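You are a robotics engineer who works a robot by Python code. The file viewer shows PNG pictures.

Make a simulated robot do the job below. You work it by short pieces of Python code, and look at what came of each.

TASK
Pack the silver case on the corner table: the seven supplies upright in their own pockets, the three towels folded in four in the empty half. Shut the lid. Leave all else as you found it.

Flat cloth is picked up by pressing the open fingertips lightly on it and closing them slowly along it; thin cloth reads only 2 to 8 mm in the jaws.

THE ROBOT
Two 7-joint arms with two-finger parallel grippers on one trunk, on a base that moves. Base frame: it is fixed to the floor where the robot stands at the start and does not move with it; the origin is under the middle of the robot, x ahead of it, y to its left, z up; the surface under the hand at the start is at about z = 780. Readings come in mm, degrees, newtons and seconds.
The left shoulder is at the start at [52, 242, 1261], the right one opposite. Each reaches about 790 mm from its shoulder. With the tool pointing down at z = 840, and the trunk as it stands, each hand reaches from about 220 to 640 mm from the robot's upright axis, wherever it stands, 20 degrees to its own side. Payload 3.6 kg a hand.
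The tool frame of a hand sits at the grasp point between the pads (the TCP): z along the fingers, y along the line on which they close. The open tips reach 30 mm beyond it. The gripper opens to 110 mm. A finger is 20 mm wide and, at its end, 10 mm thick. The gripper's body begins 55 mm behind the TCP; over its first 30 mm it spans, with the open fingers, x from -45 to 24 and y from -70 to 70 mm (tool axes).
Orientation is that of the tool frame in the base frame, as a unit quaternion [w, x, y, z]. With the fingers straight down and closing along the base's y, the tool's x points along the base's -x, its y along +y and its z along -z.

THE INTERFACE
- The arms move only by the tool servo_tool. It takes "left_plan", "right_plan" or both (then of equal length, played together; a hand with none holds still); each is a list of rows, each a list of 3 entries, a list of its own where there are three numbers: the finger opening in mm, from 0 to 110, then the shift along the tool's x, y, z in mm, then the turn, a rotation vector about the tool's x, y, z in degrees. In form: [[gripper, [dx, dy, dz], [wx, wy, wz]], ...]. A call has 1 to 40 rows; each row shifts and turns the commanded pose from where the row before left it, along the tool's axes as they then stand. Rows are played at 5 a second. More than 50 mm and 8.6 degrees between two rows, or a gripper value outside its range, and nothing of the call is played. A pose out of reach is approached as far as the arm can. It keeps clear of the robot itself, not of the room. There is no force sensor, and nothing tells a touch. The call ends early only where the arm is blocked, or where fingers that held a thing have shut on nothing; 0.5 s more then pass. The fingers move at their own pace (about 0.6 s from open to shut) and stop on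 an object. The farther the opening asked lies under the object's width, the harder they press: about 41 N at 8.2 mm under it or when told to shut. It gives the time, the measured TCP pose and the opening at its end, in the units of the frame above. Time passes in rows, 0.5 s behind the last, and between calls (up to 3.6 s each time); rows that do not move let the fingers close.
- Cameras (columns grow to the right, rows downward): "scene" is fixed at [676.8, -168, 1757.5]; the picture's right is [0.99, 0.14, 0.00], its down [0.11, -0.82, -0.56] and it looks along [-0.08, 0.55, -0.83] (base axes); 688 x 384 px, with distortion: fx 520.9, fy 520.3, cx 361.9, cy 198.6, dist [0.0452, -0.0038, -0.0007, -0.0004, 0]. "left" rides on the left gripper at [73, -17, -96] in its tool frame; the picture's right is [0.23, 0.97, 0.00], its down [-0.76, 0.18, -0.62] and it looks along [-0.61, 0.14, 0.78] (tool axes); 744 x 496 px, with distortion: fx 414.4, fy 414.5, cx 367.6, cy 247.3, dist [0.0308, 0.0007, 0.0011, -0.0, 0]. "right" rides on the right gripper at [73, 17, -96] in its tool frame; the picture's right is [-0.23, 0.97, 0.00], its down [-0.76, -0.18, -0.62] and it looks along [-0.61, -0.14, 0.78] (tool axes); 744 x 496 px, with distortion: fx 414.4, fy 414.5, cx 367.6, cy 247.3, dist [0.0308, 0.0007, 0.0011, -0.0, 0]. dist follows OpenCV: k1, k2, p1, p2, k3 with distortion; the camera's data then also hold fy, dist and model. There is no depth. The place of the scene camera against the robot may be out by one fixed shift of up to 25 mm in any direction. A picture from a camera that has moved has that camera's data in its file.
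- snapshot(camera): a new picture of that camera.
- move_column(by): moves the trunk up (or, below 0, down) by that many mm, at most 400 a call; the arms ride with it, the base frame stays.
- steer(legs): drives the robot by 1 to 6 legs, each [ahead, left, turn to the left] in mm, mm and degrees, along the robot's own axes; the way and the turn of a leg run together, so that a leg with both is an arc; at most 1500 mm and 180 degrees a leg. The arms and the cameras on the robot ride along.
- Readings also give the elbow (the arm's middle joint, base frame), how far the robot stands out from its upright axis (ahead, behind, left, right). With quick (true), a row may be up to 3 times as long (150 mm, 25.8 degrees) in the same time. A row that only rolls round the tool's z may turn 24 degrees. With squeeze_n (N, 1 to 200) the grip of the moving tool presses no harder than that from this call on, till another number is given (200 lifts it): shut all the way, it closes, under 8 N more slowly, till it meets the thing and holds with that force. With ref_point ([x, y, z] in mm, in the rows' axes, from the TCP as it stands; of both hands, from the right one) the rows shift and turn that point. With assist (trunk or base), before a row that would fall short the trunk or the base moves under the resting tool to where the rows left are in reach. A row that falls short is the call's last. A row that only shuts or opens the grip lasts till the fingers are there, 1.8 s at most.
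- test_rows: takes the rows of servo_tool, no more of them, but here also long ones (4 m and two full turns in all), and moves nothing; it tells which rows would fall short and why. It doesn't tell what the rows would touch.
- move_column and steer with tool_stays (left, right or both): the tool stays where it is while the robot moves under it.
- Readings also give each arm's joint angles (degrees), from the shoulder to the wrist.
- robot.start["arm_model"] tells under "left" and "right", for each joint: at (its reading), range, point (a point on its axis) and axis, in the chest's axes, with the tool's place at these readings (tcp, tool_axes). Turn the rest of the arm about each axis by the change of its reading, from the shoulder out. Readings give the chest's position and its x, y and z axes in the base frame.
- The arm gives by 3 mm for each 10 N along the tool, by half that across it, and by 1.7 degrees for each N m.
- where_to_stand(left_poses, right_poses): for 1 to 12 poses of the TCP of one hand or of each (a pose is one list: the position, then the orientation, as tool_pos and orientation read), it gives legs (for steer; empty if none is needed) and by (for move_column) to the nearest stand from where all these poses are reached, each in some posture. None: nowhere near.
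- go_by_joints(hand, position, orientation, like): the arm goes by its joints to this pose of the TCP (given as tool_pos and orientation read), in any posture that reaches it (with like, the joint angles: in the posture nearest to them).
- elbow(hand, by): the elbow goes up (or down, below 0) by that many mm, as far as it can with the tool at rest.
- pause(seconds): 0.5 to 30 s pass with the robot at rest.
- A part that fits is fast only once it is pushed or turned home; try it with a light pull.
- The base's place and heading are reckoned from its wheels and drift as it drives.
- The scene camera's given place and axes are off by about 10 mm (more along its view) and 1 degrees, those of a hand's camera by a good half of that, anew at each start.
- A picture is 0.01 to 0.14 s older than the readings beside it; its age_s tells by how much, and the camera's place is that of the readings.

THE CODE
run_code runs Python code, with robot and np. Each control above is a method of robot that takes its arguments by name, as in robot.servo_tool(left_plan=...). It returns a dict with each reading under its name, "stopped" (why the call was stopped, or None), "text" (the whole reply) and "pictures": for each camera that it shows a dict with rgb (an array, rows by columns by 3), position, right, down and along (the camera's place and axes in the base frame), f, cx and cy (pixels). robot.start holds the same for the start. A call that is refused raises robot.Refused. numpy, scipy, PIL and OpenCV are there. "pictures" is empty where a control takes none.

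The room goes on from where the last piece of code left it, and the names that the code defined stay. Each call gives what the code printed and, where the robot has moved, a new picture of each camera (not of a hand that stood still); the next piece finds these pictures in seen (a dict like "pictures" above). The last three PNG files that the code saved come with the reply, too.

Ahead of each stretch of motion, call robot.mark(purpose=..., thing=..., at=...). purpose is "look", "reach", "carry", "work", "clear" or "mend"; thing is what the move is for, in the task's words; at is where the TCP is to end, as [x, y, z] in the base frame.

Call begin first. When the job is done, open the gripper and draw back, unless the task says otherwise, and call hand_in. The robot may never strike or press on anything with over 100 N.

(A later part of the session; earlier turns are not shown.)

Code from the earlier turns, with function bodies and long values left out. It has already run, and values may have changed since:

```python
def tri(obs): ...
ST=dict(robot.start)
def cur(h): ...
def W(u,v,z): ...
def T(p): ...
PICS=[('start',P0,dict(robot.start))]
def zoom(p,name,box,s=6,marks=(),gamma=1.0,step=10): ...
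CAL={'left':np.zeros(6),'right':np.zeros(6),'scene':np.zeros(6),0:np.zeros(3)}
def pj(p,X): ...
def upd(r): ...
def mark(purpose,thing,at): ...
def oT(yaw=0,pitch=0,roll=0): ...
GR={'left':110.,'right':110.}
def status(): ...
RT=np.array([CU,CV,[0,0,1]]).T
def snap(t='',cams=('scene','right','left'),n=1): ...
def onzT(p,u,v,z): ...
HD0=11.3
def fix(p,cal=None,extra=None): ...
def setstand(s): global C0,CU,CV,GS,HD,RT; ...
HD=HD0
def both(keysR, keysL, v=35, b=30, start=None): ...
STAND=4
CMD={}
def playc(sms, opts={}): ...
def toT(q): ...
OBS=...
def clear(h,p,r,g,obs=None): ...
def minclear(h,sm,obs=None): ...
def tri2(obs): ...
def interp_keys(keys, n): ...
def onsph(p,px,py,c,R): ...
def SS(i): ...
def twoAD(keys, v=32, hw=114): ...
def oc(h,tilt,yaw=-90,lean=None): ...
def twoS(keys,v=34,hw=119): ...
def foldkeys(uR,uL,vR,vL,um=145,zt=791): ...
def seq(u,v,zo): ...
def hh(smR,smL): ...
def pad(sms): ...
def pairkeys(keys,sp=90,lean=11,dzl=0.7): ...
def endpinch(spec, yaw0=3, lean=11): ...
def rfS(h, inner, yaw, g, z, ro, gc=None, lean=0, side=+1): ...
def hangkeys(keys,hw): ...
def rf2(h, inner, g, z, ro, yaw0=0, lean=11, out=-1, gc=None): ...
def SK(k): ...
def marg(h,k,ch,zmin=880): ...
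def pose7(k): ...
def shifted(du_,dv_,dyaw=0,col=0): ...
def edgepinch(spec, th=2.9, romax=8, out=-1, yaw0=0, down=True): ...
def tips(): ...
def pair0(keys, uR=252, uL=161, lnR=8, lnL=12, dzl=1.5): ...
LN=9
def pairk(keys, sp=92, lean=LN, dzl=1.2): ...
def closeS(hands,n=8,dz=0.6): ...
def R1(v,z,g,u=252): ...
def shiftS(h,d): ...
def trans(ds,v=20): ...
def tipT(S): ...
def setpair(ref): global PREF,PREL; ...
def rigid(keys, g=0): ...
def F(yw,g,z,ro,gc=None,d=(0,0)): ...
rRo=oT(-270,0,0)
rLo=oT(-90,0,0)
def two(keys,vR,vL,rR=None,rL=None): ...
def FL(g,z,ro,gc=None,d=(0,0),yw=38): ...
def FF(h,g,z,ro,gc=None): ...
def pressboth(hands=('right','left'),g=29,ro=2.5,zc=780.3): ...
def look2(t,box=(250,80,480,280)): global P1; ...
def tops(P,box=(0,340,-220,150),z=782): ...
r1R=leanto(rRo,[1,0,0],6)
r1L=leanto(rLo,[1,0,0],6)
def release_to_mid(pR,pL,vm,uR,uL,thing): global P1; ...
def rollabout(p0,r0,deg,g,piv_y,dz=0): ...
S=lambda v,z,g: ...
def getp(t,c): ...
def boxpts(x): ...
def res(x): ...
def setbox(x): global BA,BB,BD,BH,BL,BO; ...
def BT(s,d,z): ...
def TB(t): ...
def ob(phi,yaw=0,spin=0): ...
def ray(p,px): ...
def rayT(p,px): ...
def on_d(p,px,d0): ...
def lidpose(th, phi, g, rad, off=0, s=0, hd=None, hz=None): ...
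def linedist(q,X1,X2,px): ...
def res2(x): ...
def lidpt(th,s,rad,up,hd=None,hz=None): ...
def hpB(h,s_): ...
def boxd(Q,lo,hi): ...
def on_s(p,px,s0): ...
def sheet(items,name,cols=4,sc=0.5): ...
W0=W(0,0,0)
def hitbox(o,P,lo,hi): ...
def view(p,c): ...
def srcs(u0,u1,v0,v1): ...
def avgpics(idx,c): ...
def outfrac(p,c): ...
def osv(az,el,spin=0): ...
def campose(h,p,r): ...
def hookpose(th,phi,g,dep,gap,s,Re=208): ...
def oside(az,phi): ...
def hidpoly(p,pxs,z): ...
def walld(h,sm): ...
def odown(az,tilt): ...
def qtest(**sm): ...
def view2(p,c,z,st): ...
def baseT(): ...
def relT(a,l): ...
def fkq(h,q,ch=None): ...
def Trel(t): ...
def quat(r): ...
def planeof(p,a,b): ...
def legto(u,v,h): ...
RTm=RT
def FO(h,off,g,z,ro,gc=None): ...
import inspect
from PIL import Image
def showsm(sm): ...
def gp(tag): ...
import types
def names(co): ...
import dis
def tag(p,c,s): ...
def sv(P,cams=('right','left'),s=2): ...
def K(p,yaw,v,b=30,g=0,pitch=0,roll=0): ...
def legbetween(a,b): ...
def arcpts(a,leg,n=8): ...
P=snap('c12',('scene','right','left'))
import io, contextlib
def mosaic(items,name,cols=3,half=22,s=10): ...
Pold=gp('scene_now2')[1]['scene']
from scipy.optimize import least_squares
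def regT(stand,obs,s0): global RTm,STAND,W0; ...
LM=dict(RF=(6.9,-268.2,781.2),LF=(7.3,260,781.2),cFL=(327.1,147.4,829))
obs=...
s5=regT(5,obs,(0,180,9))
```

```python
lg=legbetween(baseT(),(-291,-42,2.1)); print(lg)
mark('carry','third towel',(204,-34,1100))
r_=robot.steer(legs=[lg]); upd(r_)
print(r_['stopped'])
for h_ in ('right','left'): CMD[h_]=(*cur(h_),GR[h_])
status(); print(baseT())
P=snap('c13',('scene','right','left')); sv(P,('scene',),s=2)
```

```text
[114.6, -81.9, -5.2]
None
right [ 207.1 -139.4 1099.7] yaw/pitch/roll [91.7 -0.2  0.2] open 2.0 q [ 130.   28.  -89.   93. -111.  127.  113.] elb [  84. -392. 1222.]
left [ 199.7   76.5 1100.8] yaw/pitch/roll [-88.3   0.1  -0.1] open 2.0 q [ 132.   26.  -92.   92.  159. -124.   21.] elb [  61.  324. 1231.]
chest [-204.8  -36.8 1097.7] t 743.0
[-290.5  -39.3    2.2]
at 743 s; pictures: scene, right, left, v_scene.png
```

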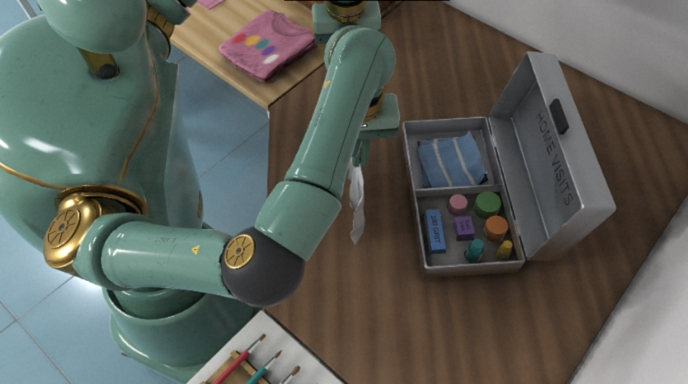

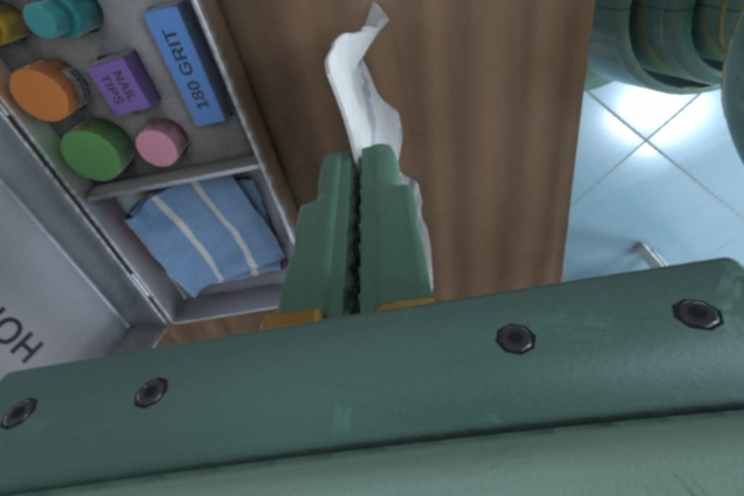

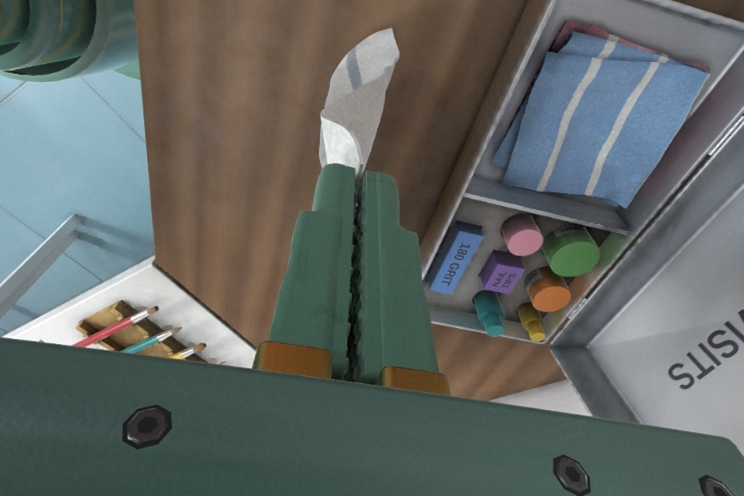

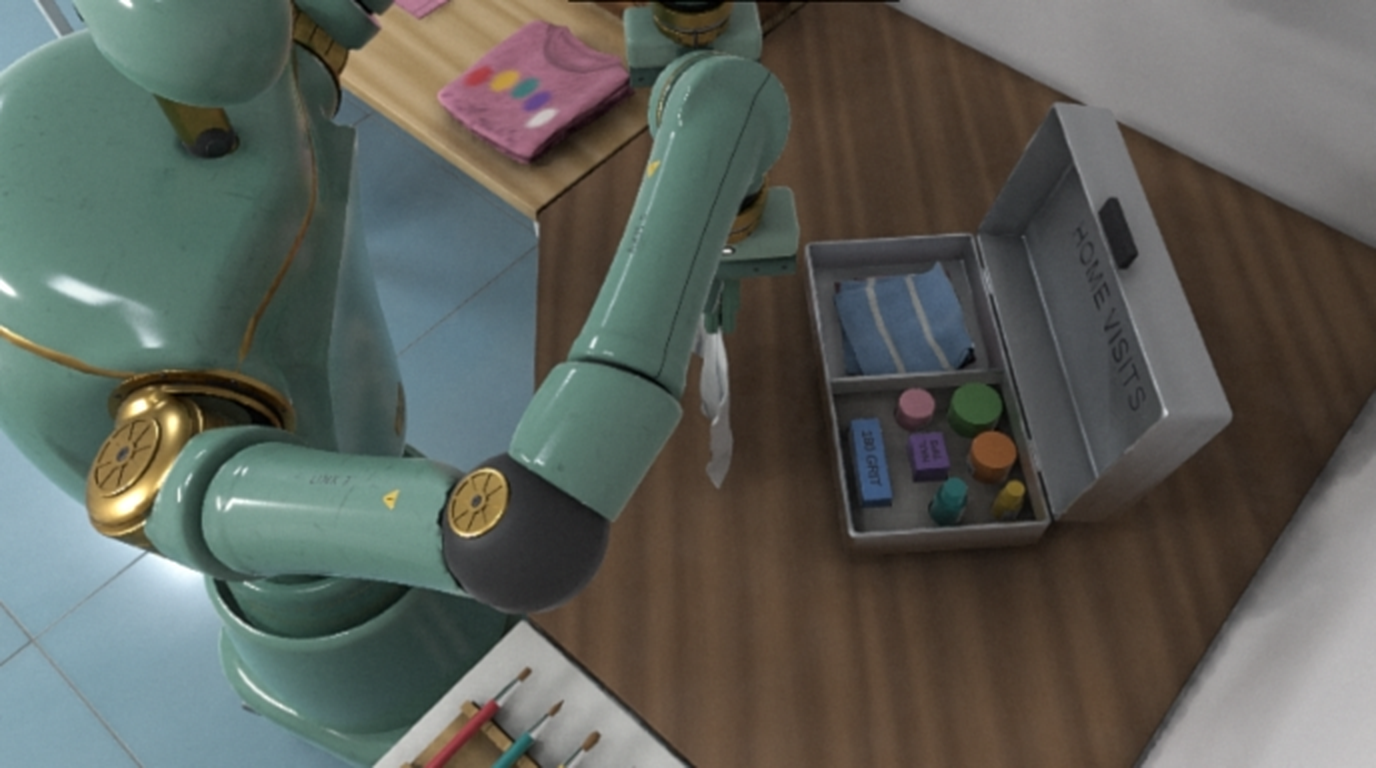

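```python
for i,e_ in enumerate(PICS[-75:-40]):
    st_=e_[2]
    print(i-75,e_[0],list(e_[1].keys()),np.round(st_['right_tool_pos']),np.round(st_['left_tool_pos']))
```

```text
-75 blue_s ['scene'] [479. 456. 814.] [537. 638. 814.]
-74 hang_blue ['scene', 'right', 'left'] [ 675.  371. 1092.] [ 638.  555. 1096.]
-73 hang_blue ['scene', 'right', 'left'] [ 675.  371. 1092.] [ 638.  555. 1096.]
-72 blue_laid3 ['scene', 'right', 'left'] [533. 302. 895.] [547. 537. 879.]
-71 press_b3 ['right'] [535. 335. 814.] [547. 537. 879.]
-70 sweep_b3 ['right'] [540. 335. 813.] [547. 537. 879.]
-69 peel_b3 ['right'] [536. 335. 813.] [530. 493. 977.]
-68 shut_b3 ['right'] [548. 336. 815.] [530. 493. 977.]
-67 hang_blue2 ['scene', 'right', 'left'] [ 680.  344. 1091.] [ 638.  556. 1095.]
-66 laid_blue ['scene', 'right', 'left'] [481. 304. 880.] [438. 519. 885.]
-65 fold1_blue ['scene', 'right', 'left'] [662. 339. 822.] [621. 556. 823.]
-64 pre_mid ['scene', 'right', 'left'] [649. 455. 847.] [533. 431. 848.]
-63 press_mid_blue ['right', 'left'] [654. 452. 814.] [533. 430. 815.]
-62 half_mid_blue ['right', 'left'] [654. 452. 814.] [533. 430. 815.]
-61 blue_mid_ctx ['right', 'left'] [654. 452. 814.] [533. 430. 815.]
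-60 blue_mid_ctx2 ['scene'] [654. 452. 814.] [533. 430. 815.]
-59 blue_mid_shut ['right', 'left'] [654. 452. 814.] [533. 431. 815.]
-58 blue_mid_shut2 ['right', 'left'] [654. 452. 814.] [533. 431. 815.]
-57 blue_mid_roll ['right'] [656. 441. 818.] [533. 431. 815.]
-56 blue_mid_reopen ['right'] [654. 452. 814.] [533. 430. 815.]
-55 blue_mid_half2 ['right'] [656. 444. 814.] [533. 431. 815.]
-54 blue_mid_shut3 ['right'] [656. 444. 814.] [533. 431. 815.]
-53 blue_mid_hang ['right', 'left'] [648. 442. 960.] [535. 431. 958.]
-52 blue_mid_hang2 ['right'] [648. 442. 960.] [535. 431. 958.]
-51 comb1_blue ['scene', 'right', 'left'] [786. 496. 869.] [763. 606. 867.]
-50 comb2_blue ['scene', 'right', 'left'] [832. 505. 844.] [809. 615. 843.]
-49 blue_in ['scene', 'right', 'left'] [761. 504. 968.] [739. 614. 967.]
-48 pre_tab ['left'] [761. 504. 968.] [ 358. 1002.  910.]
-47 lid20 ['left'] [761. 504. 968.] [ 391. 1052.  997.]
-46 lid91 ['left'] [761. 504. 968.] [ 579. 1150. 1099.]
-45 lid_free ['left'] [761. 504. 968.] [ 552. 1123. 1090.]
-44 in_box ['left'] [761. 504. 968.] [ 403. 1128. 1002.]
-43 in_box2 ['left'] [761. 504. 968.] [ 358. 1158. 1001.]
-42 scene_now ['scene'] [761. 504. 968.] [ 358. 1158. 1001.]
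-41 box_corner ['left'] [761. 504. 968.] [ 340. 1173. 1025.]
at 743 s; pictures: none, as the robot has not moved
```

```python
import cv2
from scipy import ndimage as ndi
def capc(p,X,tol=22,rad=34):
    uv=np.ravel(pj(fix(p),W(*X)))[:2]
    a=cv2.GaussianBlur(p['rgb'].astype(np.float32),(0,0),0.8)
    x,y=int(round(uv[0])),int(round(uv[1]))
    if not(5<x<739 and 5<y<490): return None
    c0=np.median(a[y-2:y+3,x-2:x+3].reshape(-1,3),0)
    m=np.linalg.norm(a-c0,axis=2)<tol
    yy,xx=np.mgrid[:a.shape[0],:a.shape[1]]; m&=(xx-x)**2+(yy-y)**2<rad**2*1.6
    lab,_=ndi.label(m); m=ndi.binary_fill_holes(lab==lab[y,x])
    return np.array([xx[m].mean(),yy[m].mean()]),int(m.sum()),uv
Po=gp('hang_blue2')[1]; Po2=gp('blue_in')[1]
caps0=dict(pink=T(tri([(fix(P['scene']),458,201),(fix(P['left']),522,240),(fix(P['right']),160,141)])[0]),
           green=T(tri([(fix(P['scene']),488,203),(fix(P['left']),574,255),(fix(P['right']),92,148)])[0]),
           orange=T(tri([(fix(P['scene']),497,226),(fix(P['left']),551,296),(fix(P['right']),42,88)])[0]))
print(caps0)
items=[]
for k_,X in caps0.items():
    for nm_,Q in (('new',P),('old',Po),('old2',Po2)):
        for c_ in ('left','right'):
            o_=capc(Q[c_],X,tol=16)
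            print(k_,nm_,c_,o_)
            if o_ is not None: items.append((Q[c_],*o_[0],f'{k_} {nm_} {c_}'))
mosaic(items,'z1.png',cols=6,half=40,s=3)
```

```text
{'pink': array([418.1, -78.1, 822.8]), 'green': array([484.2, -83.8, 820.5]), 'orange': array([ 488.5, -143.6,  826.2])}
pink new left (array([524.5, 242.4]), 595, array([522. , 240.1]))
pink new right (array([156.7, 147.5]), 969, array([159.3, 143.8]))
pink old left (array([464.1, 232.9]), 657, array([461.2, 227.7]))
pink old right (array([226.1, 133.5]), 1094, array([232.1, 133.1]))
pink old2 left (array([270.7, 287.3]), 3641, array([283.6, 290.3]))
pink old2 right None
green new left (array([574.7, 258.6]), 1241, array([572.6, 255. ]))
green new right (array([ 90.9, 154.7]), 2119, array([ 92.6, 149.5]))
green old left (array([517.9, 248.3]), 1261, array([516.3, 242. ]))
green old right (array([159.9, 142.8]), 2296, array([164. , 141.1]))
green old2 left (array([356.5, 290.5]), 1315, array([354.8, 283. ]))
green old2 right None
orange new left (array([551.1, 298.5]), 640, array([550.1, 295.7]))
orange new right (array([39.5, 94.7]), 2032, array([41.2, 89.3]))
orange old left (array([497.2, 290.6]), 630, array([498.5, 285.3]))
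orange old right (array([113.2,  79.9]), 2206, array([118. ,  79.1]))
orange old2 left (array([349.1, 331.1]), 647, array([348.2, 325.9]))
orange old2 right None
at 743 s; pictures: z1.png
```

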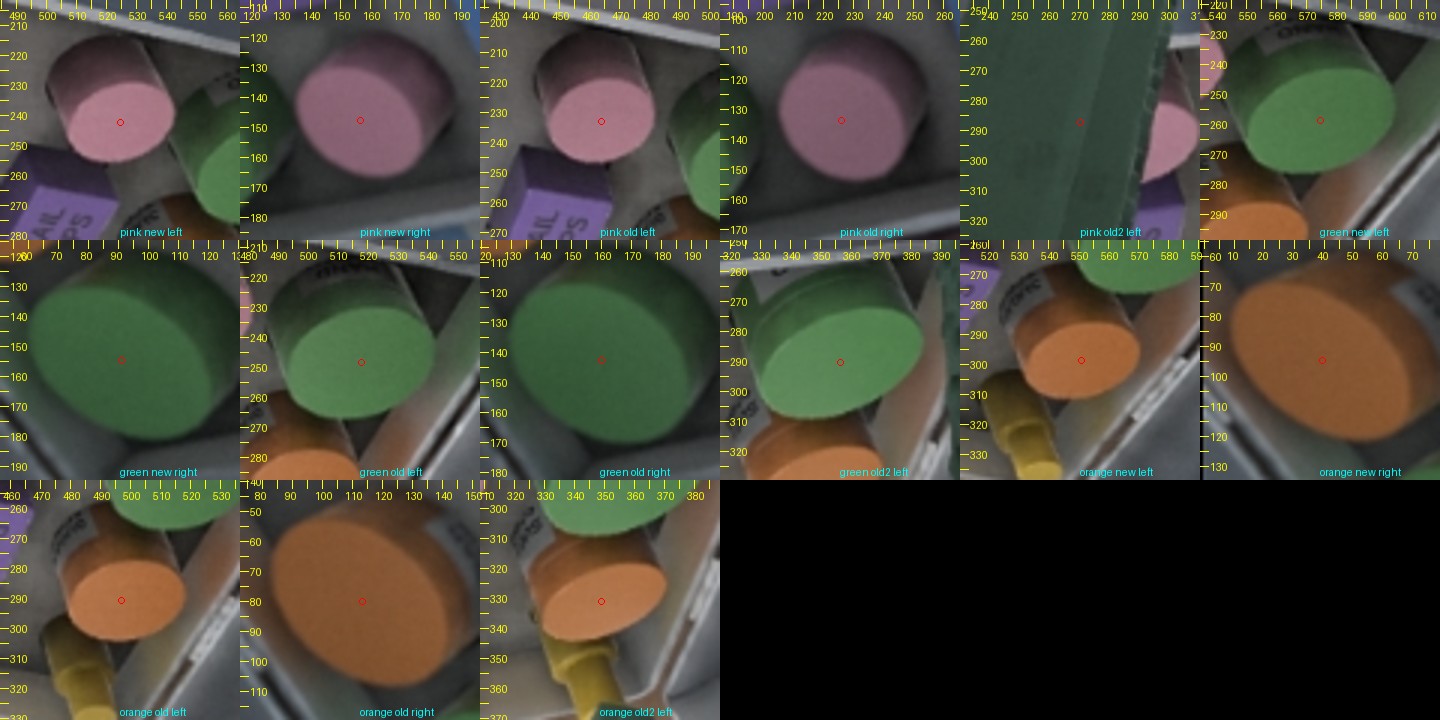

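```python
for k_,X in caps0.items():
    a_,b_=capc(Po['left'],X,tol=16)[0],capc(Po['right'],X,tol=16)[0]
    q_=tri([(fix(Po['left']),*a_),(fix(Po['right']),*b_)]); LM[k_]=T(q_[0]); print(k_,np.round(LM[k_],1),q_[1])
uvo=np.ravel(pj(fix(Po['left']),W(*LM['RF'])))[:2]; uvn=np.ravel(pj(fix(P['left']),W(*LM['RF'])))[:2]
mosaic([(Po['left'],*uvo,'old RF'),(P['left'],*uvn,'new RF')],'z1.png')
print(uvo,uvn)
```

```text
pink [421.4 -80.6 827.7] [0.030849480160160796, 0.03084948015977836]
green [484.1 -85.8 828.8] [0.37224497418606556, 0.37224497418645597]
orange [ 486.3 -145.3  834.5] [0.9151953640794406, 0.9151953640794772]
[ 96.8 266.7] [153.9 267.2]
at 743 s; pictures: z1.png
```

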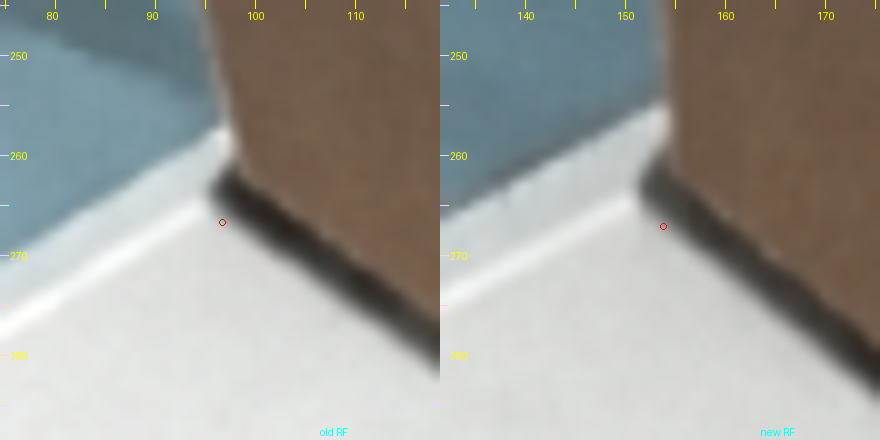

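```python
LM['RFh']=onzT(Po['left'],98.8,261.3,781.2); print(LM['RFh'])
obs=[(P['left'],LM['RFh'],(154.7,260.8))]
for k_,X in caps0.items():
    for c_ in ('left','right'): obs.append((P[c_],LM[k_],capc(P[c_],X,tol=16)[0]))
HDold=HD0-CAL[4][2]
s6=regT(6,obs,s5)
for c_ in ('left','right'): P[c_]['stand']=6
print(baseT(), HD, HDold); tips()
dH=HD-HDold
from scipy.spatial.transform import Rotation as Rot
def ypr(r):
    return np.round((oT(0,0,0).inv()*r).as_euler('ZYX',degrees=True),1)
Rz_=Rot.from_euler('z',dH,degrees=True)
OLDR=dict(rRo=rRo,rLo=rLo,r1R=r1R,r1L=r1L)
for k_,v_ in OLDR.items():
    globals()[k_]=Rz_*v_; print(k_,ypr(globals()[k_]))
print(ypr(oT(-270,0,0)),ypr(oT(-90,0,0)),ypr(oT(-90,6,0)),ypr(oT(-90,0,6)))
print(LN)
# which helpers use stored orientations or world constants
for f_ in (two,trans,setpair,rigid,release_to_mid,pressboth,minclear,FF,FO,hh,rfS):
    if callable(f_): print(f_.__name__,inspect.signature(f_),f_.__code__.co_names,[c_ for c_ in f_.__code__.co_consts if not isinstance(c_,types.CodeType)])
```

```text
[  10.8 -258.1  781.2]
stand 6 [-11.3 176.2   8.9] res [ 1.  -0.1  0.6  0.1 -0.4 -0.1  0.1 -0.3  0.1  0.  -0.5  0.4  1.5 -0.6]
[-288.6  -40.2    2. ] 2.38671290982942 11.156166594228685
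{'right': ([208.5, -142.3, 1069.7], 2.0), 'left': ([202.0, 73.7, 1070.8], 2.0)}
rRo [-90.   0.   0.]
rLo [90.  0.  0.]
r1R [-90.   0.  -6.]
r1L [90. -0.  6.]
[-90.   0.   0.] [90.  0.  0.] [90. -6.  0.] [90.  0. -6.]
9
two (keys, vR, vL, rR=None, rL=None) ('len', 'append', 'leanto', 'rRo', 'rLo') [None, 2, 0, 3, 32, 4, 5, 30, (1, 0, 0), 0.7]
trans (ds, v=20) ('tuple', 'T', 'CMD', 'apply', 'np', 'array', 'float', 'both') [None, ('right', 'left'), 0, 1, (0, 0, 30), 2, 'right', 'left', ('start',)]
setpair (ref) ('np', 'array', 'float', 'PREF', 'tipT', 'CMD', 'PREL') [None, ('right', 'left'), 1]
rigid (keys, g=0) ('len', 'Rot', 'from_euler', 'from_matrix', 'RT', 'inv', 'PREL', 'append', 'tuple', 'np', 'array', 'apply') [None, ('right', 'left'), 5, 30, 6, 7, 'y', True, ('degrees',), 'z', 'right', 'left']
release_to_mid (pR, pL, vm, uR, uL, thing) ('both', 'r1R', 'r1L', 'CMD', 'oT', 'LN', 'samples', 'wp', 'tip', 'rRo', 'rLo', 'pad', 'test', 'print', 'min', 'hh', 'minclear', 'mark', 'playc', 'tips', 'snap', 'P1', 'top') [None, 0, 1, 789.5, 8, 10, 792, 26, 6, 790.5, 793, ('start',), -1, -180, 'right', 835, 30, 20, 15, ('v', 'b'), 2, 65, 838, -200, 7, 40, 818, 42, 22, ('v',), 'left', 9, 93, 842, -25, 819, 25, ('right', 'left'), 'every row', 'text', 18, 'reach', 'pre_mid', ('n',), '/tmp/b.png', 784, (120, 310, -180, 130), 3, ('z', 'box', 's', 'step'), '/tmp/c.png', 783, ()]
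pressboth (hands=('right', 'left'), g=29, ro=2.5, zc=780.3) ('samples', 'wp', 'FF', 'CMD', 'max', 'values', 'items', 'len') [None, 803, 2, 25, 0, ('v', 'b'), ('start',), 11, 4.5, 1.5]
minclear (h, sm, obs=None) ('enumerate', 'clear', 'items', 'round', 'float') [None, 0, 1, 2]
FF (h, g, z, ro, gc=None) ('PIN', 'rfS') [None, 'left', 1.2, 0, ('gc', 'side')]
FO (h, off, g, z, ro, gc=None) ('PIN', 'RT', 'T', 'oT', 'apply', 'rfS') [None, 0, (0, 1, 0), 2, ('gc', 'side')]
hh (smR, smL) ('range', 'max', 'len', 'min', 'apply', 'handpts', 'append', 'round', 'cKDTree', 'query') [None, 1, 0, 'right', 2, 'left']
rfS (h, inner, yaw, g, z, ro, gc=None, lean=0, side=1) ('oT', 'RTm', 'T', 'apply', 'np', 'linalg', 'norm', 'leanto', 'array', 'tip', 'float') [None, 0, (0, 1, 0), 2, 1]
at 743 s; pictures: none, as the robot has not moved
```

```python
zoom(P['left'],'z1.png',(290,10,430,190),s=6)
zoom(P['right'],'z2.png',(300,0,450,300),s=4)
zoom(P['scene'],'z3.png',(320,130,400,250),s=9)
for a_ in ((375,3),(388,19)):
    q_=tri([(fix(P['scene']),358.5,243),(fix(P['right']),*a_)]); print(np.round(T(q_[0]),1),q_[1])
print(np.round(onzT(P['left'],392,28,812),1))
```

```text
[ 199.5 -154.2  808.9] [2.5312332348347697, 2.531233234834695]
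[ 195.5 -136.   776.2] [7.667109562913002, 7.6671095629131445]
[222.3  80.3 812. ]
at 743 s; pictures: z1.png, z2.png, z3.png
```

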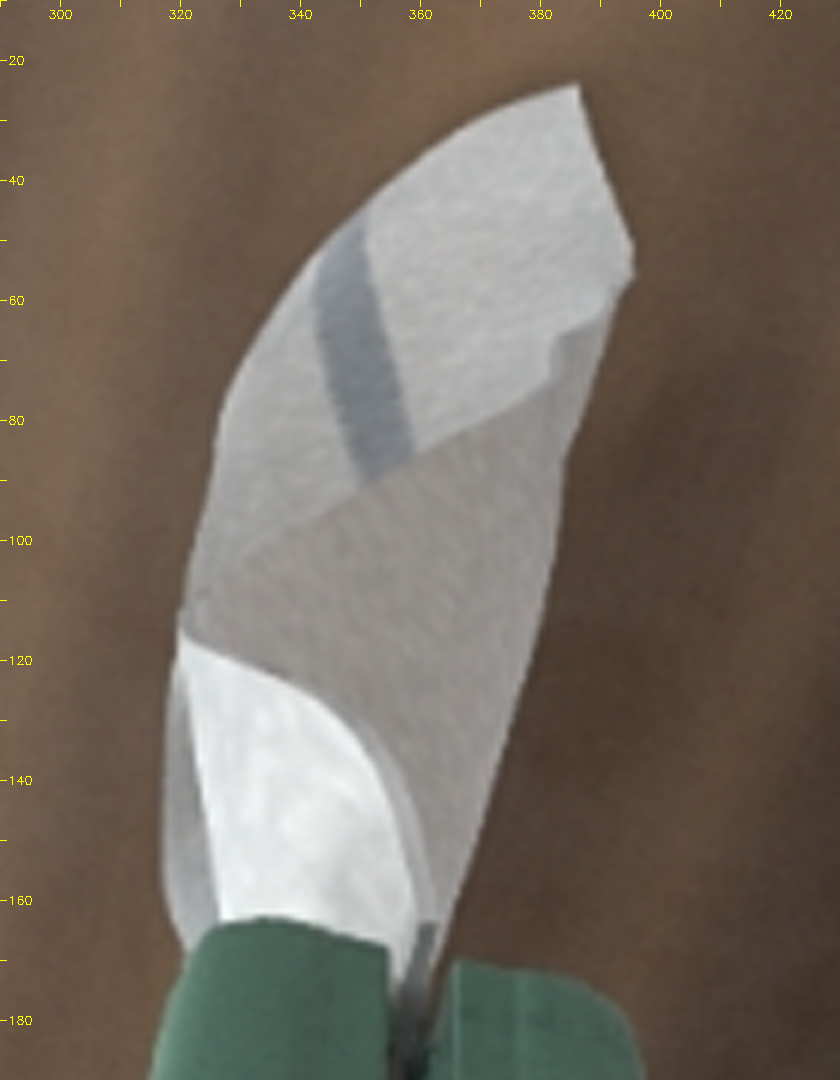

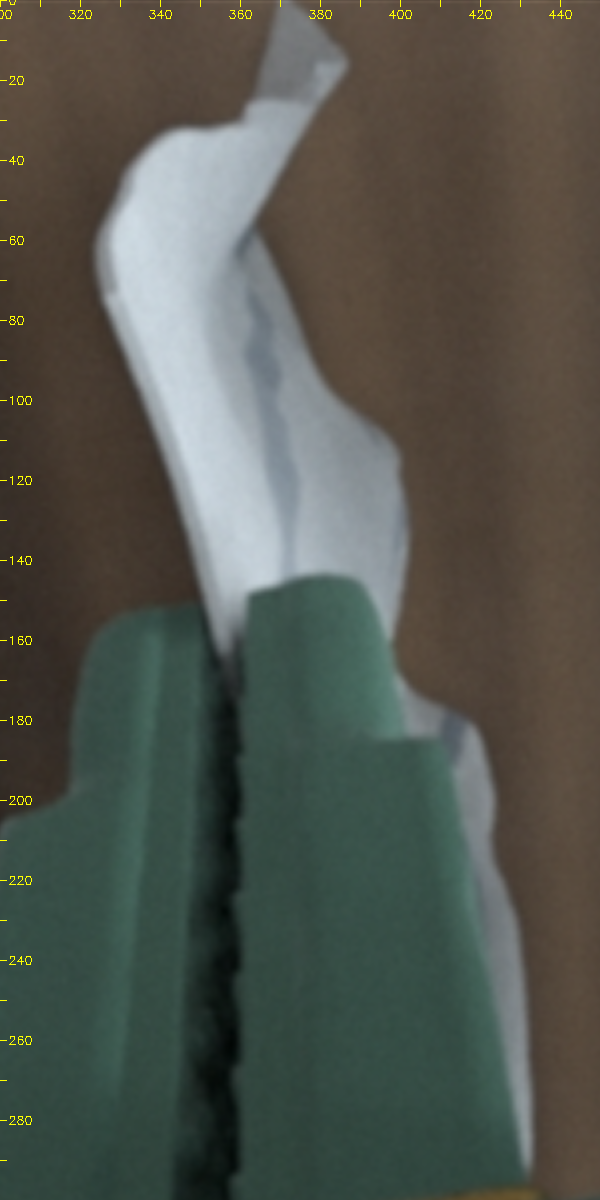

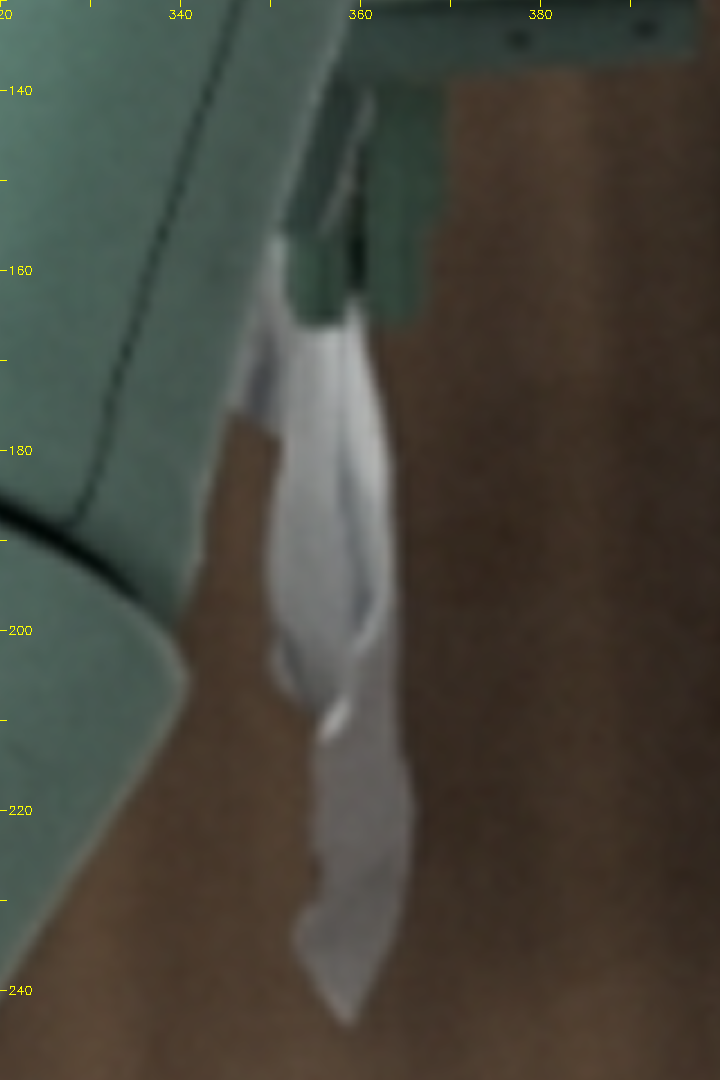

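```python
for z_ in (1080,1070,1060,1050):
    print(z_,'L flap',np.round(onzT(P['left'],320,116,z_),1),'R flap',np.round(onzT(P['right'],326,65,z_),1),np.round(onzT(P['right'],340,33,z_),1))
Pm=gp('c11')[1]
zoom(Po['left'],'z1.png',(290,0,450,200),s=4)
zoom(Po['right'],'z2.png',(280,0,450,300),s=3)
zoom(Po['scene'],'z3.png',(340,120,440,260),s=6)
print(tipT(CMD['left'])-tipT(CMD['right']), ST['left_opening'],ST['right_opening'])
```

```text
1080 L flap [ 185.6  100.1 1080. ] R flap [ 210.8 -181.9 1080. ] [ 205.3 -188.6 1080. ]
1070 L flap [ 185.3   96.2 1070. ] R flap [ 212.2 -179.5 1070. ] [ 206.2 -186.8 1070. ]
1060 L flap [ 185.1   92.2 1060. ] R flap [ 213.6 -177.1 1060. ] [ 207.1 -184.9 1060. ]
1050 L flap [ 184.8   88.3 1050. ] R flap [ 214.9 -174.7 1050. ] [ 208.  -183.1 1050. ]
[ -6.6 216.    1.1] 2.0 2.0
at 743 s; pictures: z1.png, z2.png, z3.png
```

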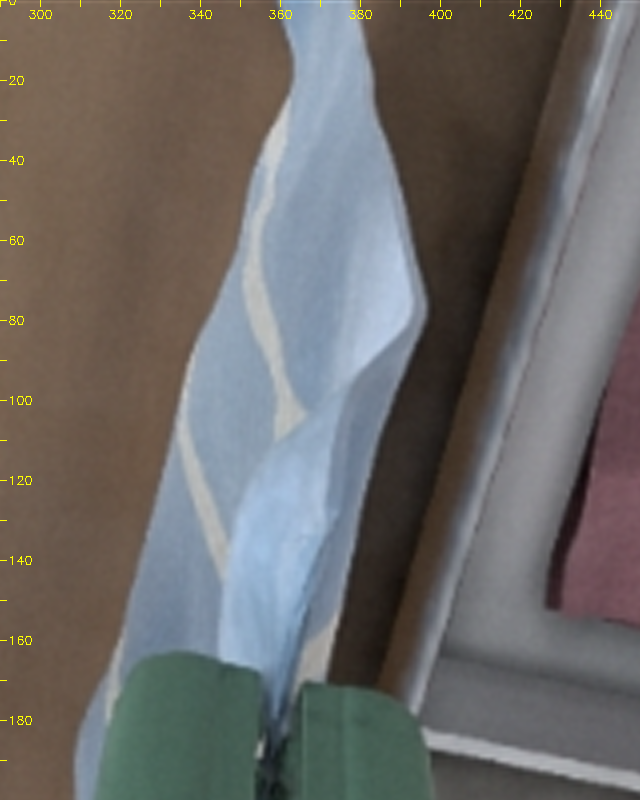

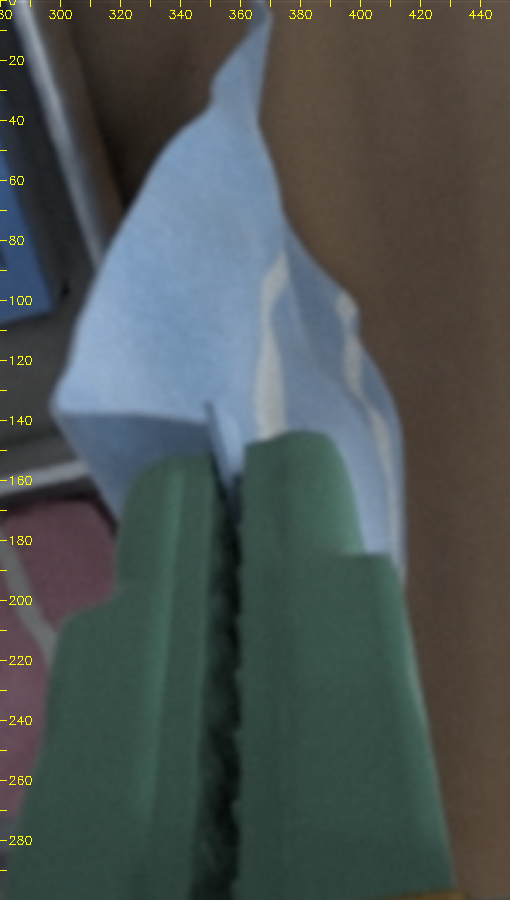

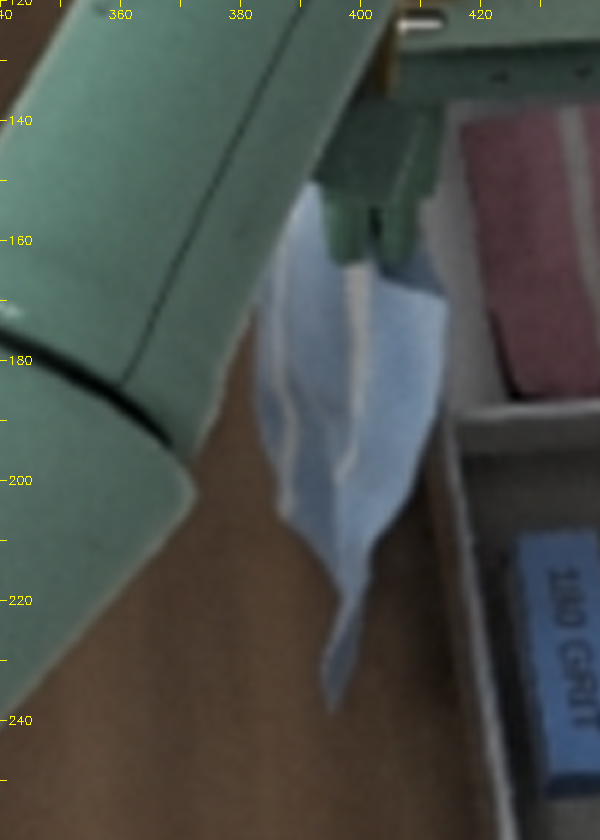

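```python
vR,vL=-126,90
sm=both(*two([(262,1068,0,20),(285,1060,0,10,12),(273,1041,0,16),(240,1015,0,26),(74,850,0,34)],vR,vL),start=CMD)
for a_,b_ in zip(sm['right'],sm['left']):
    print(np.round(tipT(a_)),np.round(tipT(b_)),round(np.linalg.norm(tipT(a_)-tipT(b_)),1))
print(qtest(**sm), minclear('right',sm['right']), minclear('left',sm['left']))
```

```text
[ 215. -140. 1069.] [ 209.   76. 1071.] 216.1
[ 230. -136. 1069.] [ 226.   80. 1070.] 216.0
[ 247. -131. 1068.] [ 245.   85. 1069.] 216.0
[ 261. -127. 1067.] [ 261.   89. 1068.] 216.1
[ 270. -126. 1065.] [ 270.   90. 1066.] 216.0
[ 279. -126. 1061.] [ 279.   90. 1062.] 216.0
[ 279. -126. 1050.] [ 279.   90. 1051.] 216.0
[ 269. -126. 1038.] [ 269.   90. 1039.] 216.0
[ 250. -126. 1023.] [ 250.   90. 1024.] 216.0
[ 231. -126. 1006.] [ 231.   90. 1006.] 216.0
[ 207. -126.  983.] [207.  90. 983.] 216.0
[ 184. -126.  959.] [184.  90. 960.] 216.0
[ 161. -126.  936.] [161.  90. 937.] 216.0
[ 137. -126.  913.] [137.  90. 914.] 216.0
[ 114. -126.  890.] [114.  90. 891.] 216.0
[  93. -126.  869.] [ 93.  90. 869.] 216.0
[  79. -126.  855.] [ 79.  90. 856.] 216.0
[  74. -126.  850.] [ 74.  90. 851.] 216.0
(True, 'every row is in reach') {'front': (214, 10), 'left': (457, 13), 'back': (339, 6), 'div': (311, 14), 'sup': (217, 10), 'tall': (248, 7), 'lid': (278, 6), 'table': (68, 17)} {'front': (204, 11), 'left': (299, 10), 'back': (333, 6), 'div': (210, 11), 'sup': (206, 10), 'tall': (247, 7), 'lid': (277, 6), 'table': (69, 17)}
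at 745 s; pictures: scene
```

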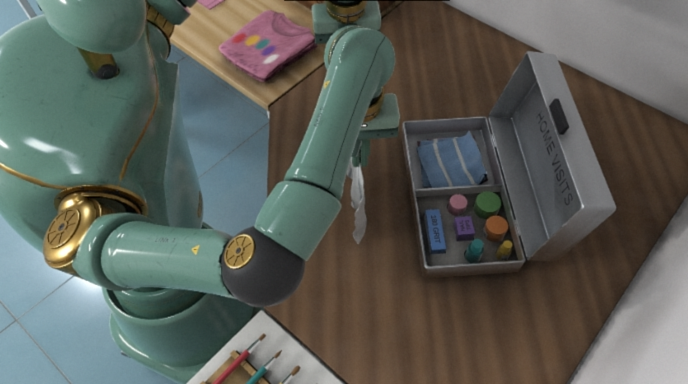

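```python
def brief(f_):
    b_=io.StringIO()
    with contextlib.redirect_stdout(b_): dis.dis(f_)
    L=[l for l in b_.getvalue().split('\n') if any(k in l for k in ('LOAD_','STORE_','BINARY','UNARY','CALL','COMPARE','RETURN'))]
    print(f_.__name__, ' '.join((l.split('(',1)[-1].rstrip(')') if '(' in l else l.split()[-2] if l.split()[-1].isdigit() else l.split()[-1])+('=' if 'STORE' in l else '') for l in L).replace('BINARY_SUBSCR','[]').replace(' + NULL|self','').replace(' + NULL',''))
brief(clear); print(OBS)
```

```text
clear toT p, r apply handpts h, g CALL CALL + CALL q= out= obs OBS items CALL k= lo, hi= boxd q, lo hi CALL min CALL out, k STORE_SUBSCR= LID_OPEN obs np array np cos np radians 15 CALL CALL UNARY_NEGATIVE 0 np sin np radians 15 CALL CALL CALL n= np array np sin np radians 15 CALL CALL 0 np cos np radians 15 CALL CALL CALL a= q np array (527, 0, 829 CALL - w= np c_ w, n @ UNARY_NEGATIVE q None None 1 [] w, a @ [] ql= boxd ql (0, -226, 0 (55, 145, 200 CALL min CALL out 'lid' STORE_SUBSCR= q None None 2 [] min CALL 781.5 - out 'table' STORE_SUBSCR= out RETURN_VALUE
{'front': ((328, -226, 781), (333, 145, 829)), 'left': ((328, 141, 781), (525, 145, 829)), 'back': ((521, -226, 781), (530, 145, 833)), 'div': ((328, -45, 781), (525, -41, 823)), 'sup': ((333, -226, 781), (521, -50, 830)), 'tall': ((405, -222, 781), (515, -165, 853))}
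at 745 s; pictures: none, as the robot has not moved
```

```python
brief(toT); brief(boxd)
print(np.round(toT(np.array([W(100,50,800)])),1))
```

```text
toT np atleast_2d q CALL O_ - RTm @ RETURN_VALUE
boxd np linalg norm np maximum np maximum np array lo CALL Q - Q np array hi CALL - CALL 0 CALL 1 ('axis', CALL_KW min CALL RETURN_VALUE
[[  77.8 -128.   800. ]]
at 745 s; pictures: none, as the robot has not moved
```

```python
O_=W(0,0,0); print(np.round(toT(np.array([W(100,50,800)])),1))
print(minclear('right',sm['right']), minclear('left',sm['left']))
mark('work','third towel',(74,-18,880))
r_=playc(sm); print(tips())
P=snap('laid_w',('scene','right','left'))
tops(P,box=(0,340,-220,150))
```

```text
[[100.  50. 800.]]
{'front': (187, 11), 'left': (302, 14), 'back': (316, 6), 'div': (204, 11), 'sup': (190, 11), 'tall': (225, 8), 'lid': (256, 6), 'table': (68, 17)} {'front': (187, 11), 'left': (192, 11), 'back': (316, 6), 'div': (227, 14), 'sup': (229, 14), 'tall': (321, 12), 'lid': (257, 6), 'table': (69, 17)}
right 18 rows; err [-0.2  0.6 -0.3] 0.26 open 0.0
left 18 rows; err [-0.4 -0.6 -0.7] 0.12 open 0.0
{'right': ([73.8, -125.5, 849.7], 0.0), 'left': ([73.7, 89.4, 850.0], 0.0)}
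None
at 749 s; pictures: scene, right, left, a.png, b.png, c.png
```

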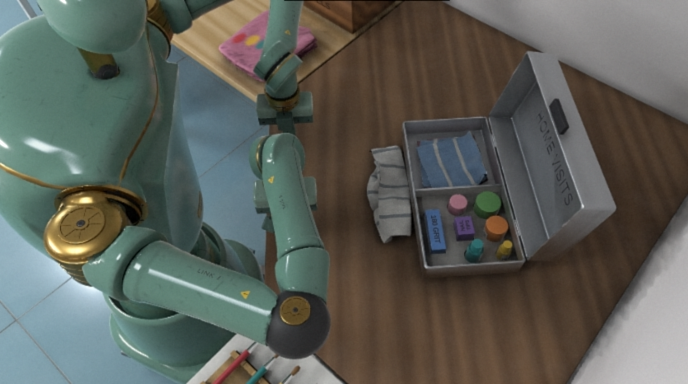

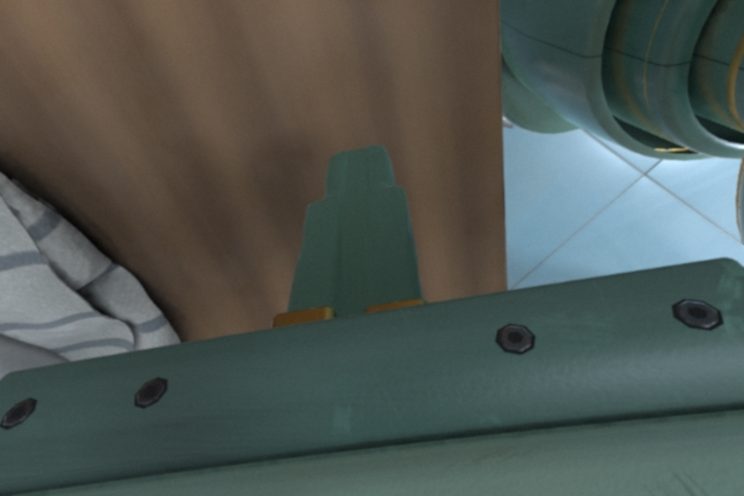

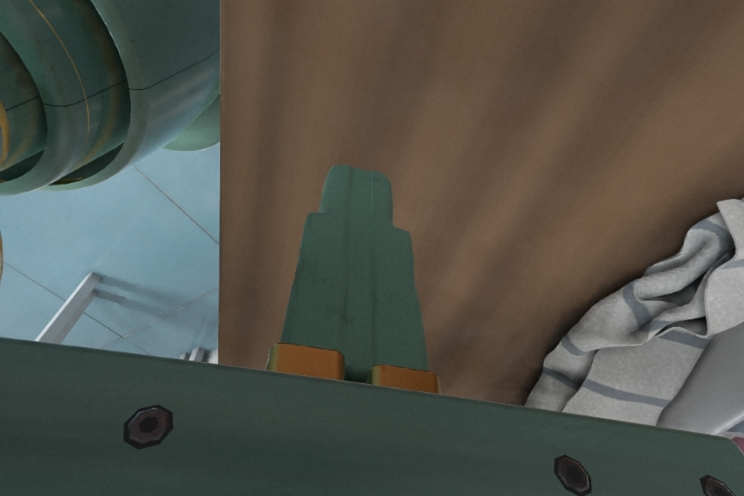

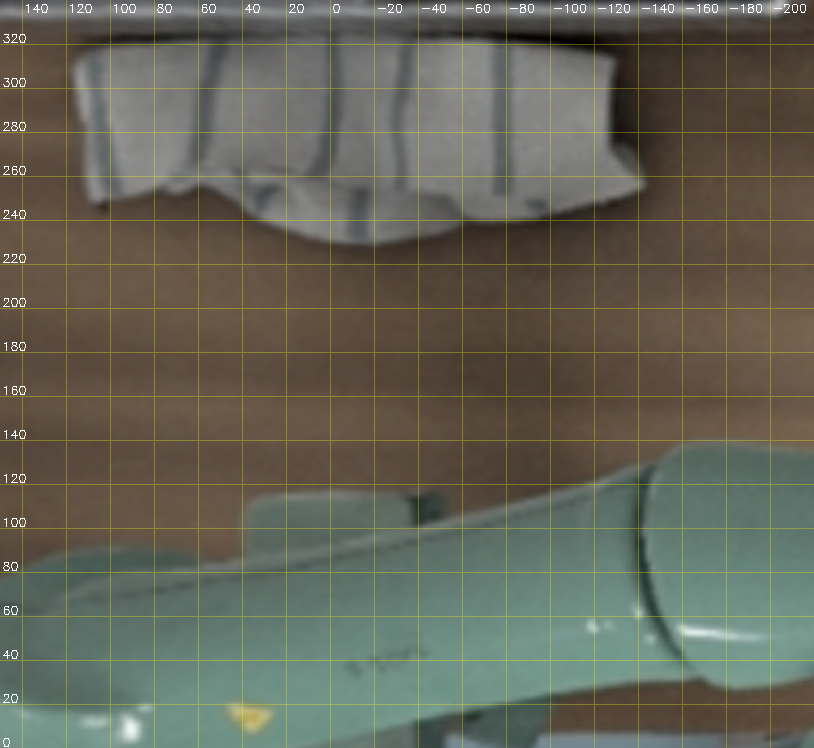

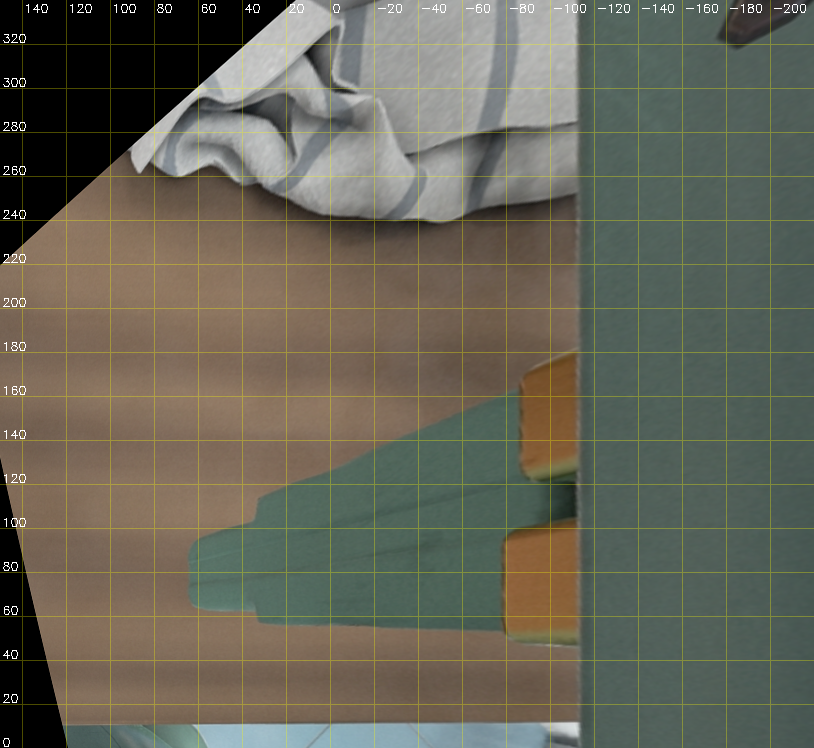

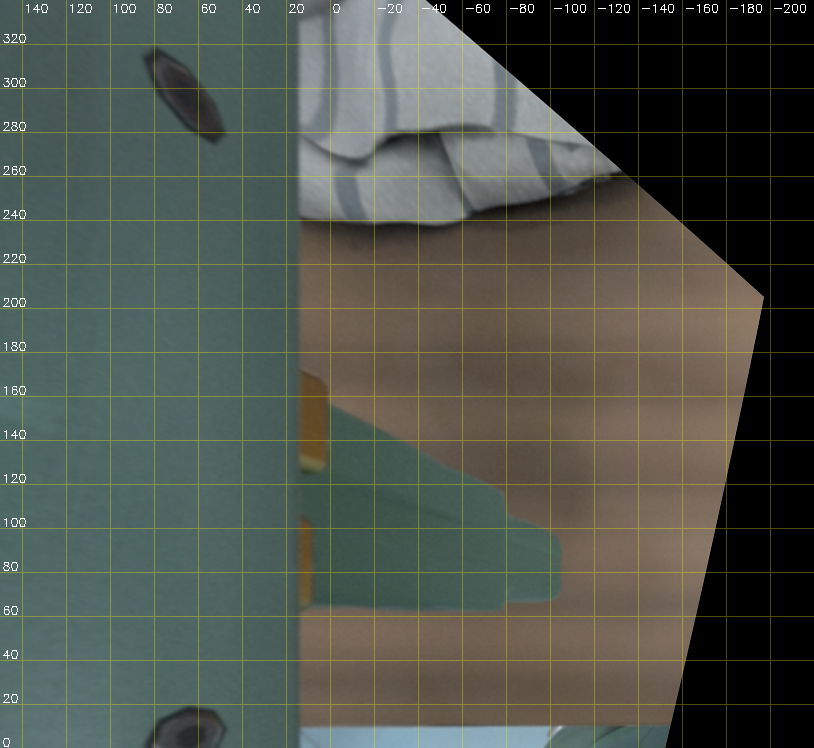

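```python
print([round(s_[2],1) for s_ in sm['right']]); print([round(s_[2],1) for s_ in sm['left']])
print([ypr(s_[1]).tolist() for s_ in sm['right']])
print(r_['text'] if isinstance(r_,dict) else r_)
brief(playc); brief(two)
```

```text
[0.0, 0.0, 0.0, 0.0, 4.3, 9.5, 5.9, 0.0, 0.0, 0.0, 0.0, 0.0, 0.0, 0.0, 0.0, 0.0, 0.0, 0.0]
[0.0, 0.0, 0.0, 0.0, 4.3, 9.5, 5.9, 0.0, 0.0, 0.0, 0.0, 0.0, 0.0, 0.0, 0.0, 0.0, 0.0, 0.0]
[[-91.3, 0.1, -0.1], [-90.9, 0.1, -0.1], [-90.4, 0.0, -0.0], [-90.0, 0.0, -0.0], [-90.0, 0.0, 0.0], [-90.0, 0.0, 0.0], [-90.0, 0.0, 0.0], [-90.0, 0.0, 0.0], [-90.0, 0.0, 0.0], [-90.0, 0.0, 0.0], [-90.0, 0.0, 0.0], [-90.0, 0.0, 0.0], [-90.0, 0.0, 0.0], [-90.0, 0.0, 0.0], [-90.0, 0.0, 0.0], [-90.0, 0.0, 0.0], [-90.0, 0.0, 0.0], [-90.0, 0.0, 0.0]]
None
playc pad sms CALL sms, sms= items CALL h s h, s= h torows h, s CMD h [] CALL rows= h= s= len next iter rows values CALL CALL CALL CALL n= range 0 n 40 CALL i= upd robot servo_tool ( rows items CALL h rw h, rw= h '_plan' + rw, i i 40 + BINARY_SLICE rw= h= opts CALL_FUNCTION_EX CALL r= r get 'stopped' CALL print r 'text' [] CALL sms items CALL h, s= s -1 [] 2 [] GR h STORE_SUBSCR= s -1 [] CMD h STORE_SUBSCR= cur h CALL p, rr= print h, n 'rows; err' T p CALL T s -1 [] 0 [] CALL - round np degrees rr inv CALL s -1 [] 1 [] * magnitude CALL CALL 2 CALL 'open' ST h '_opening' + [] CALL None s= h= rw= h=
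two wR= wL= keys k= k None 2 BINARY_SLICE u, z= len k CALL 2 bool(> k 2 [] 0 tl= len k CALL 3 bool(> k 3 [] 32 vv= len k CALL 4 bool(> k 4 [] 0 g= len k CALL 5 bool(> k 5 [] 30 bl= wR append u, vR z leanto rR rRo (1, 0, 0 tl CALL g, vv bl CALL wL append u, vL z 0.7 + leanto rL rLo (1, 0, 0 tl CALL g, vv bl CALL wR, wL RETURN_VALUE
at 749 s; pictures: none, as the robot has not moved
```

```python
P=snap('dropped_w',('scene','right','left'),n=6)
zoom(P['scene'],'z1.png',(355,138,425,252),s=12,gamma=0.8)
zoom(P['left'],'z2.png',(510,180,744,440),s=5,gamma=0.9)
zoom(P['right'],'z3.png',(0,160,200,380),s=5,gamma=0.8)
```

```text
at 749 s; pictures: z1.png, z2.png, z3.png
```

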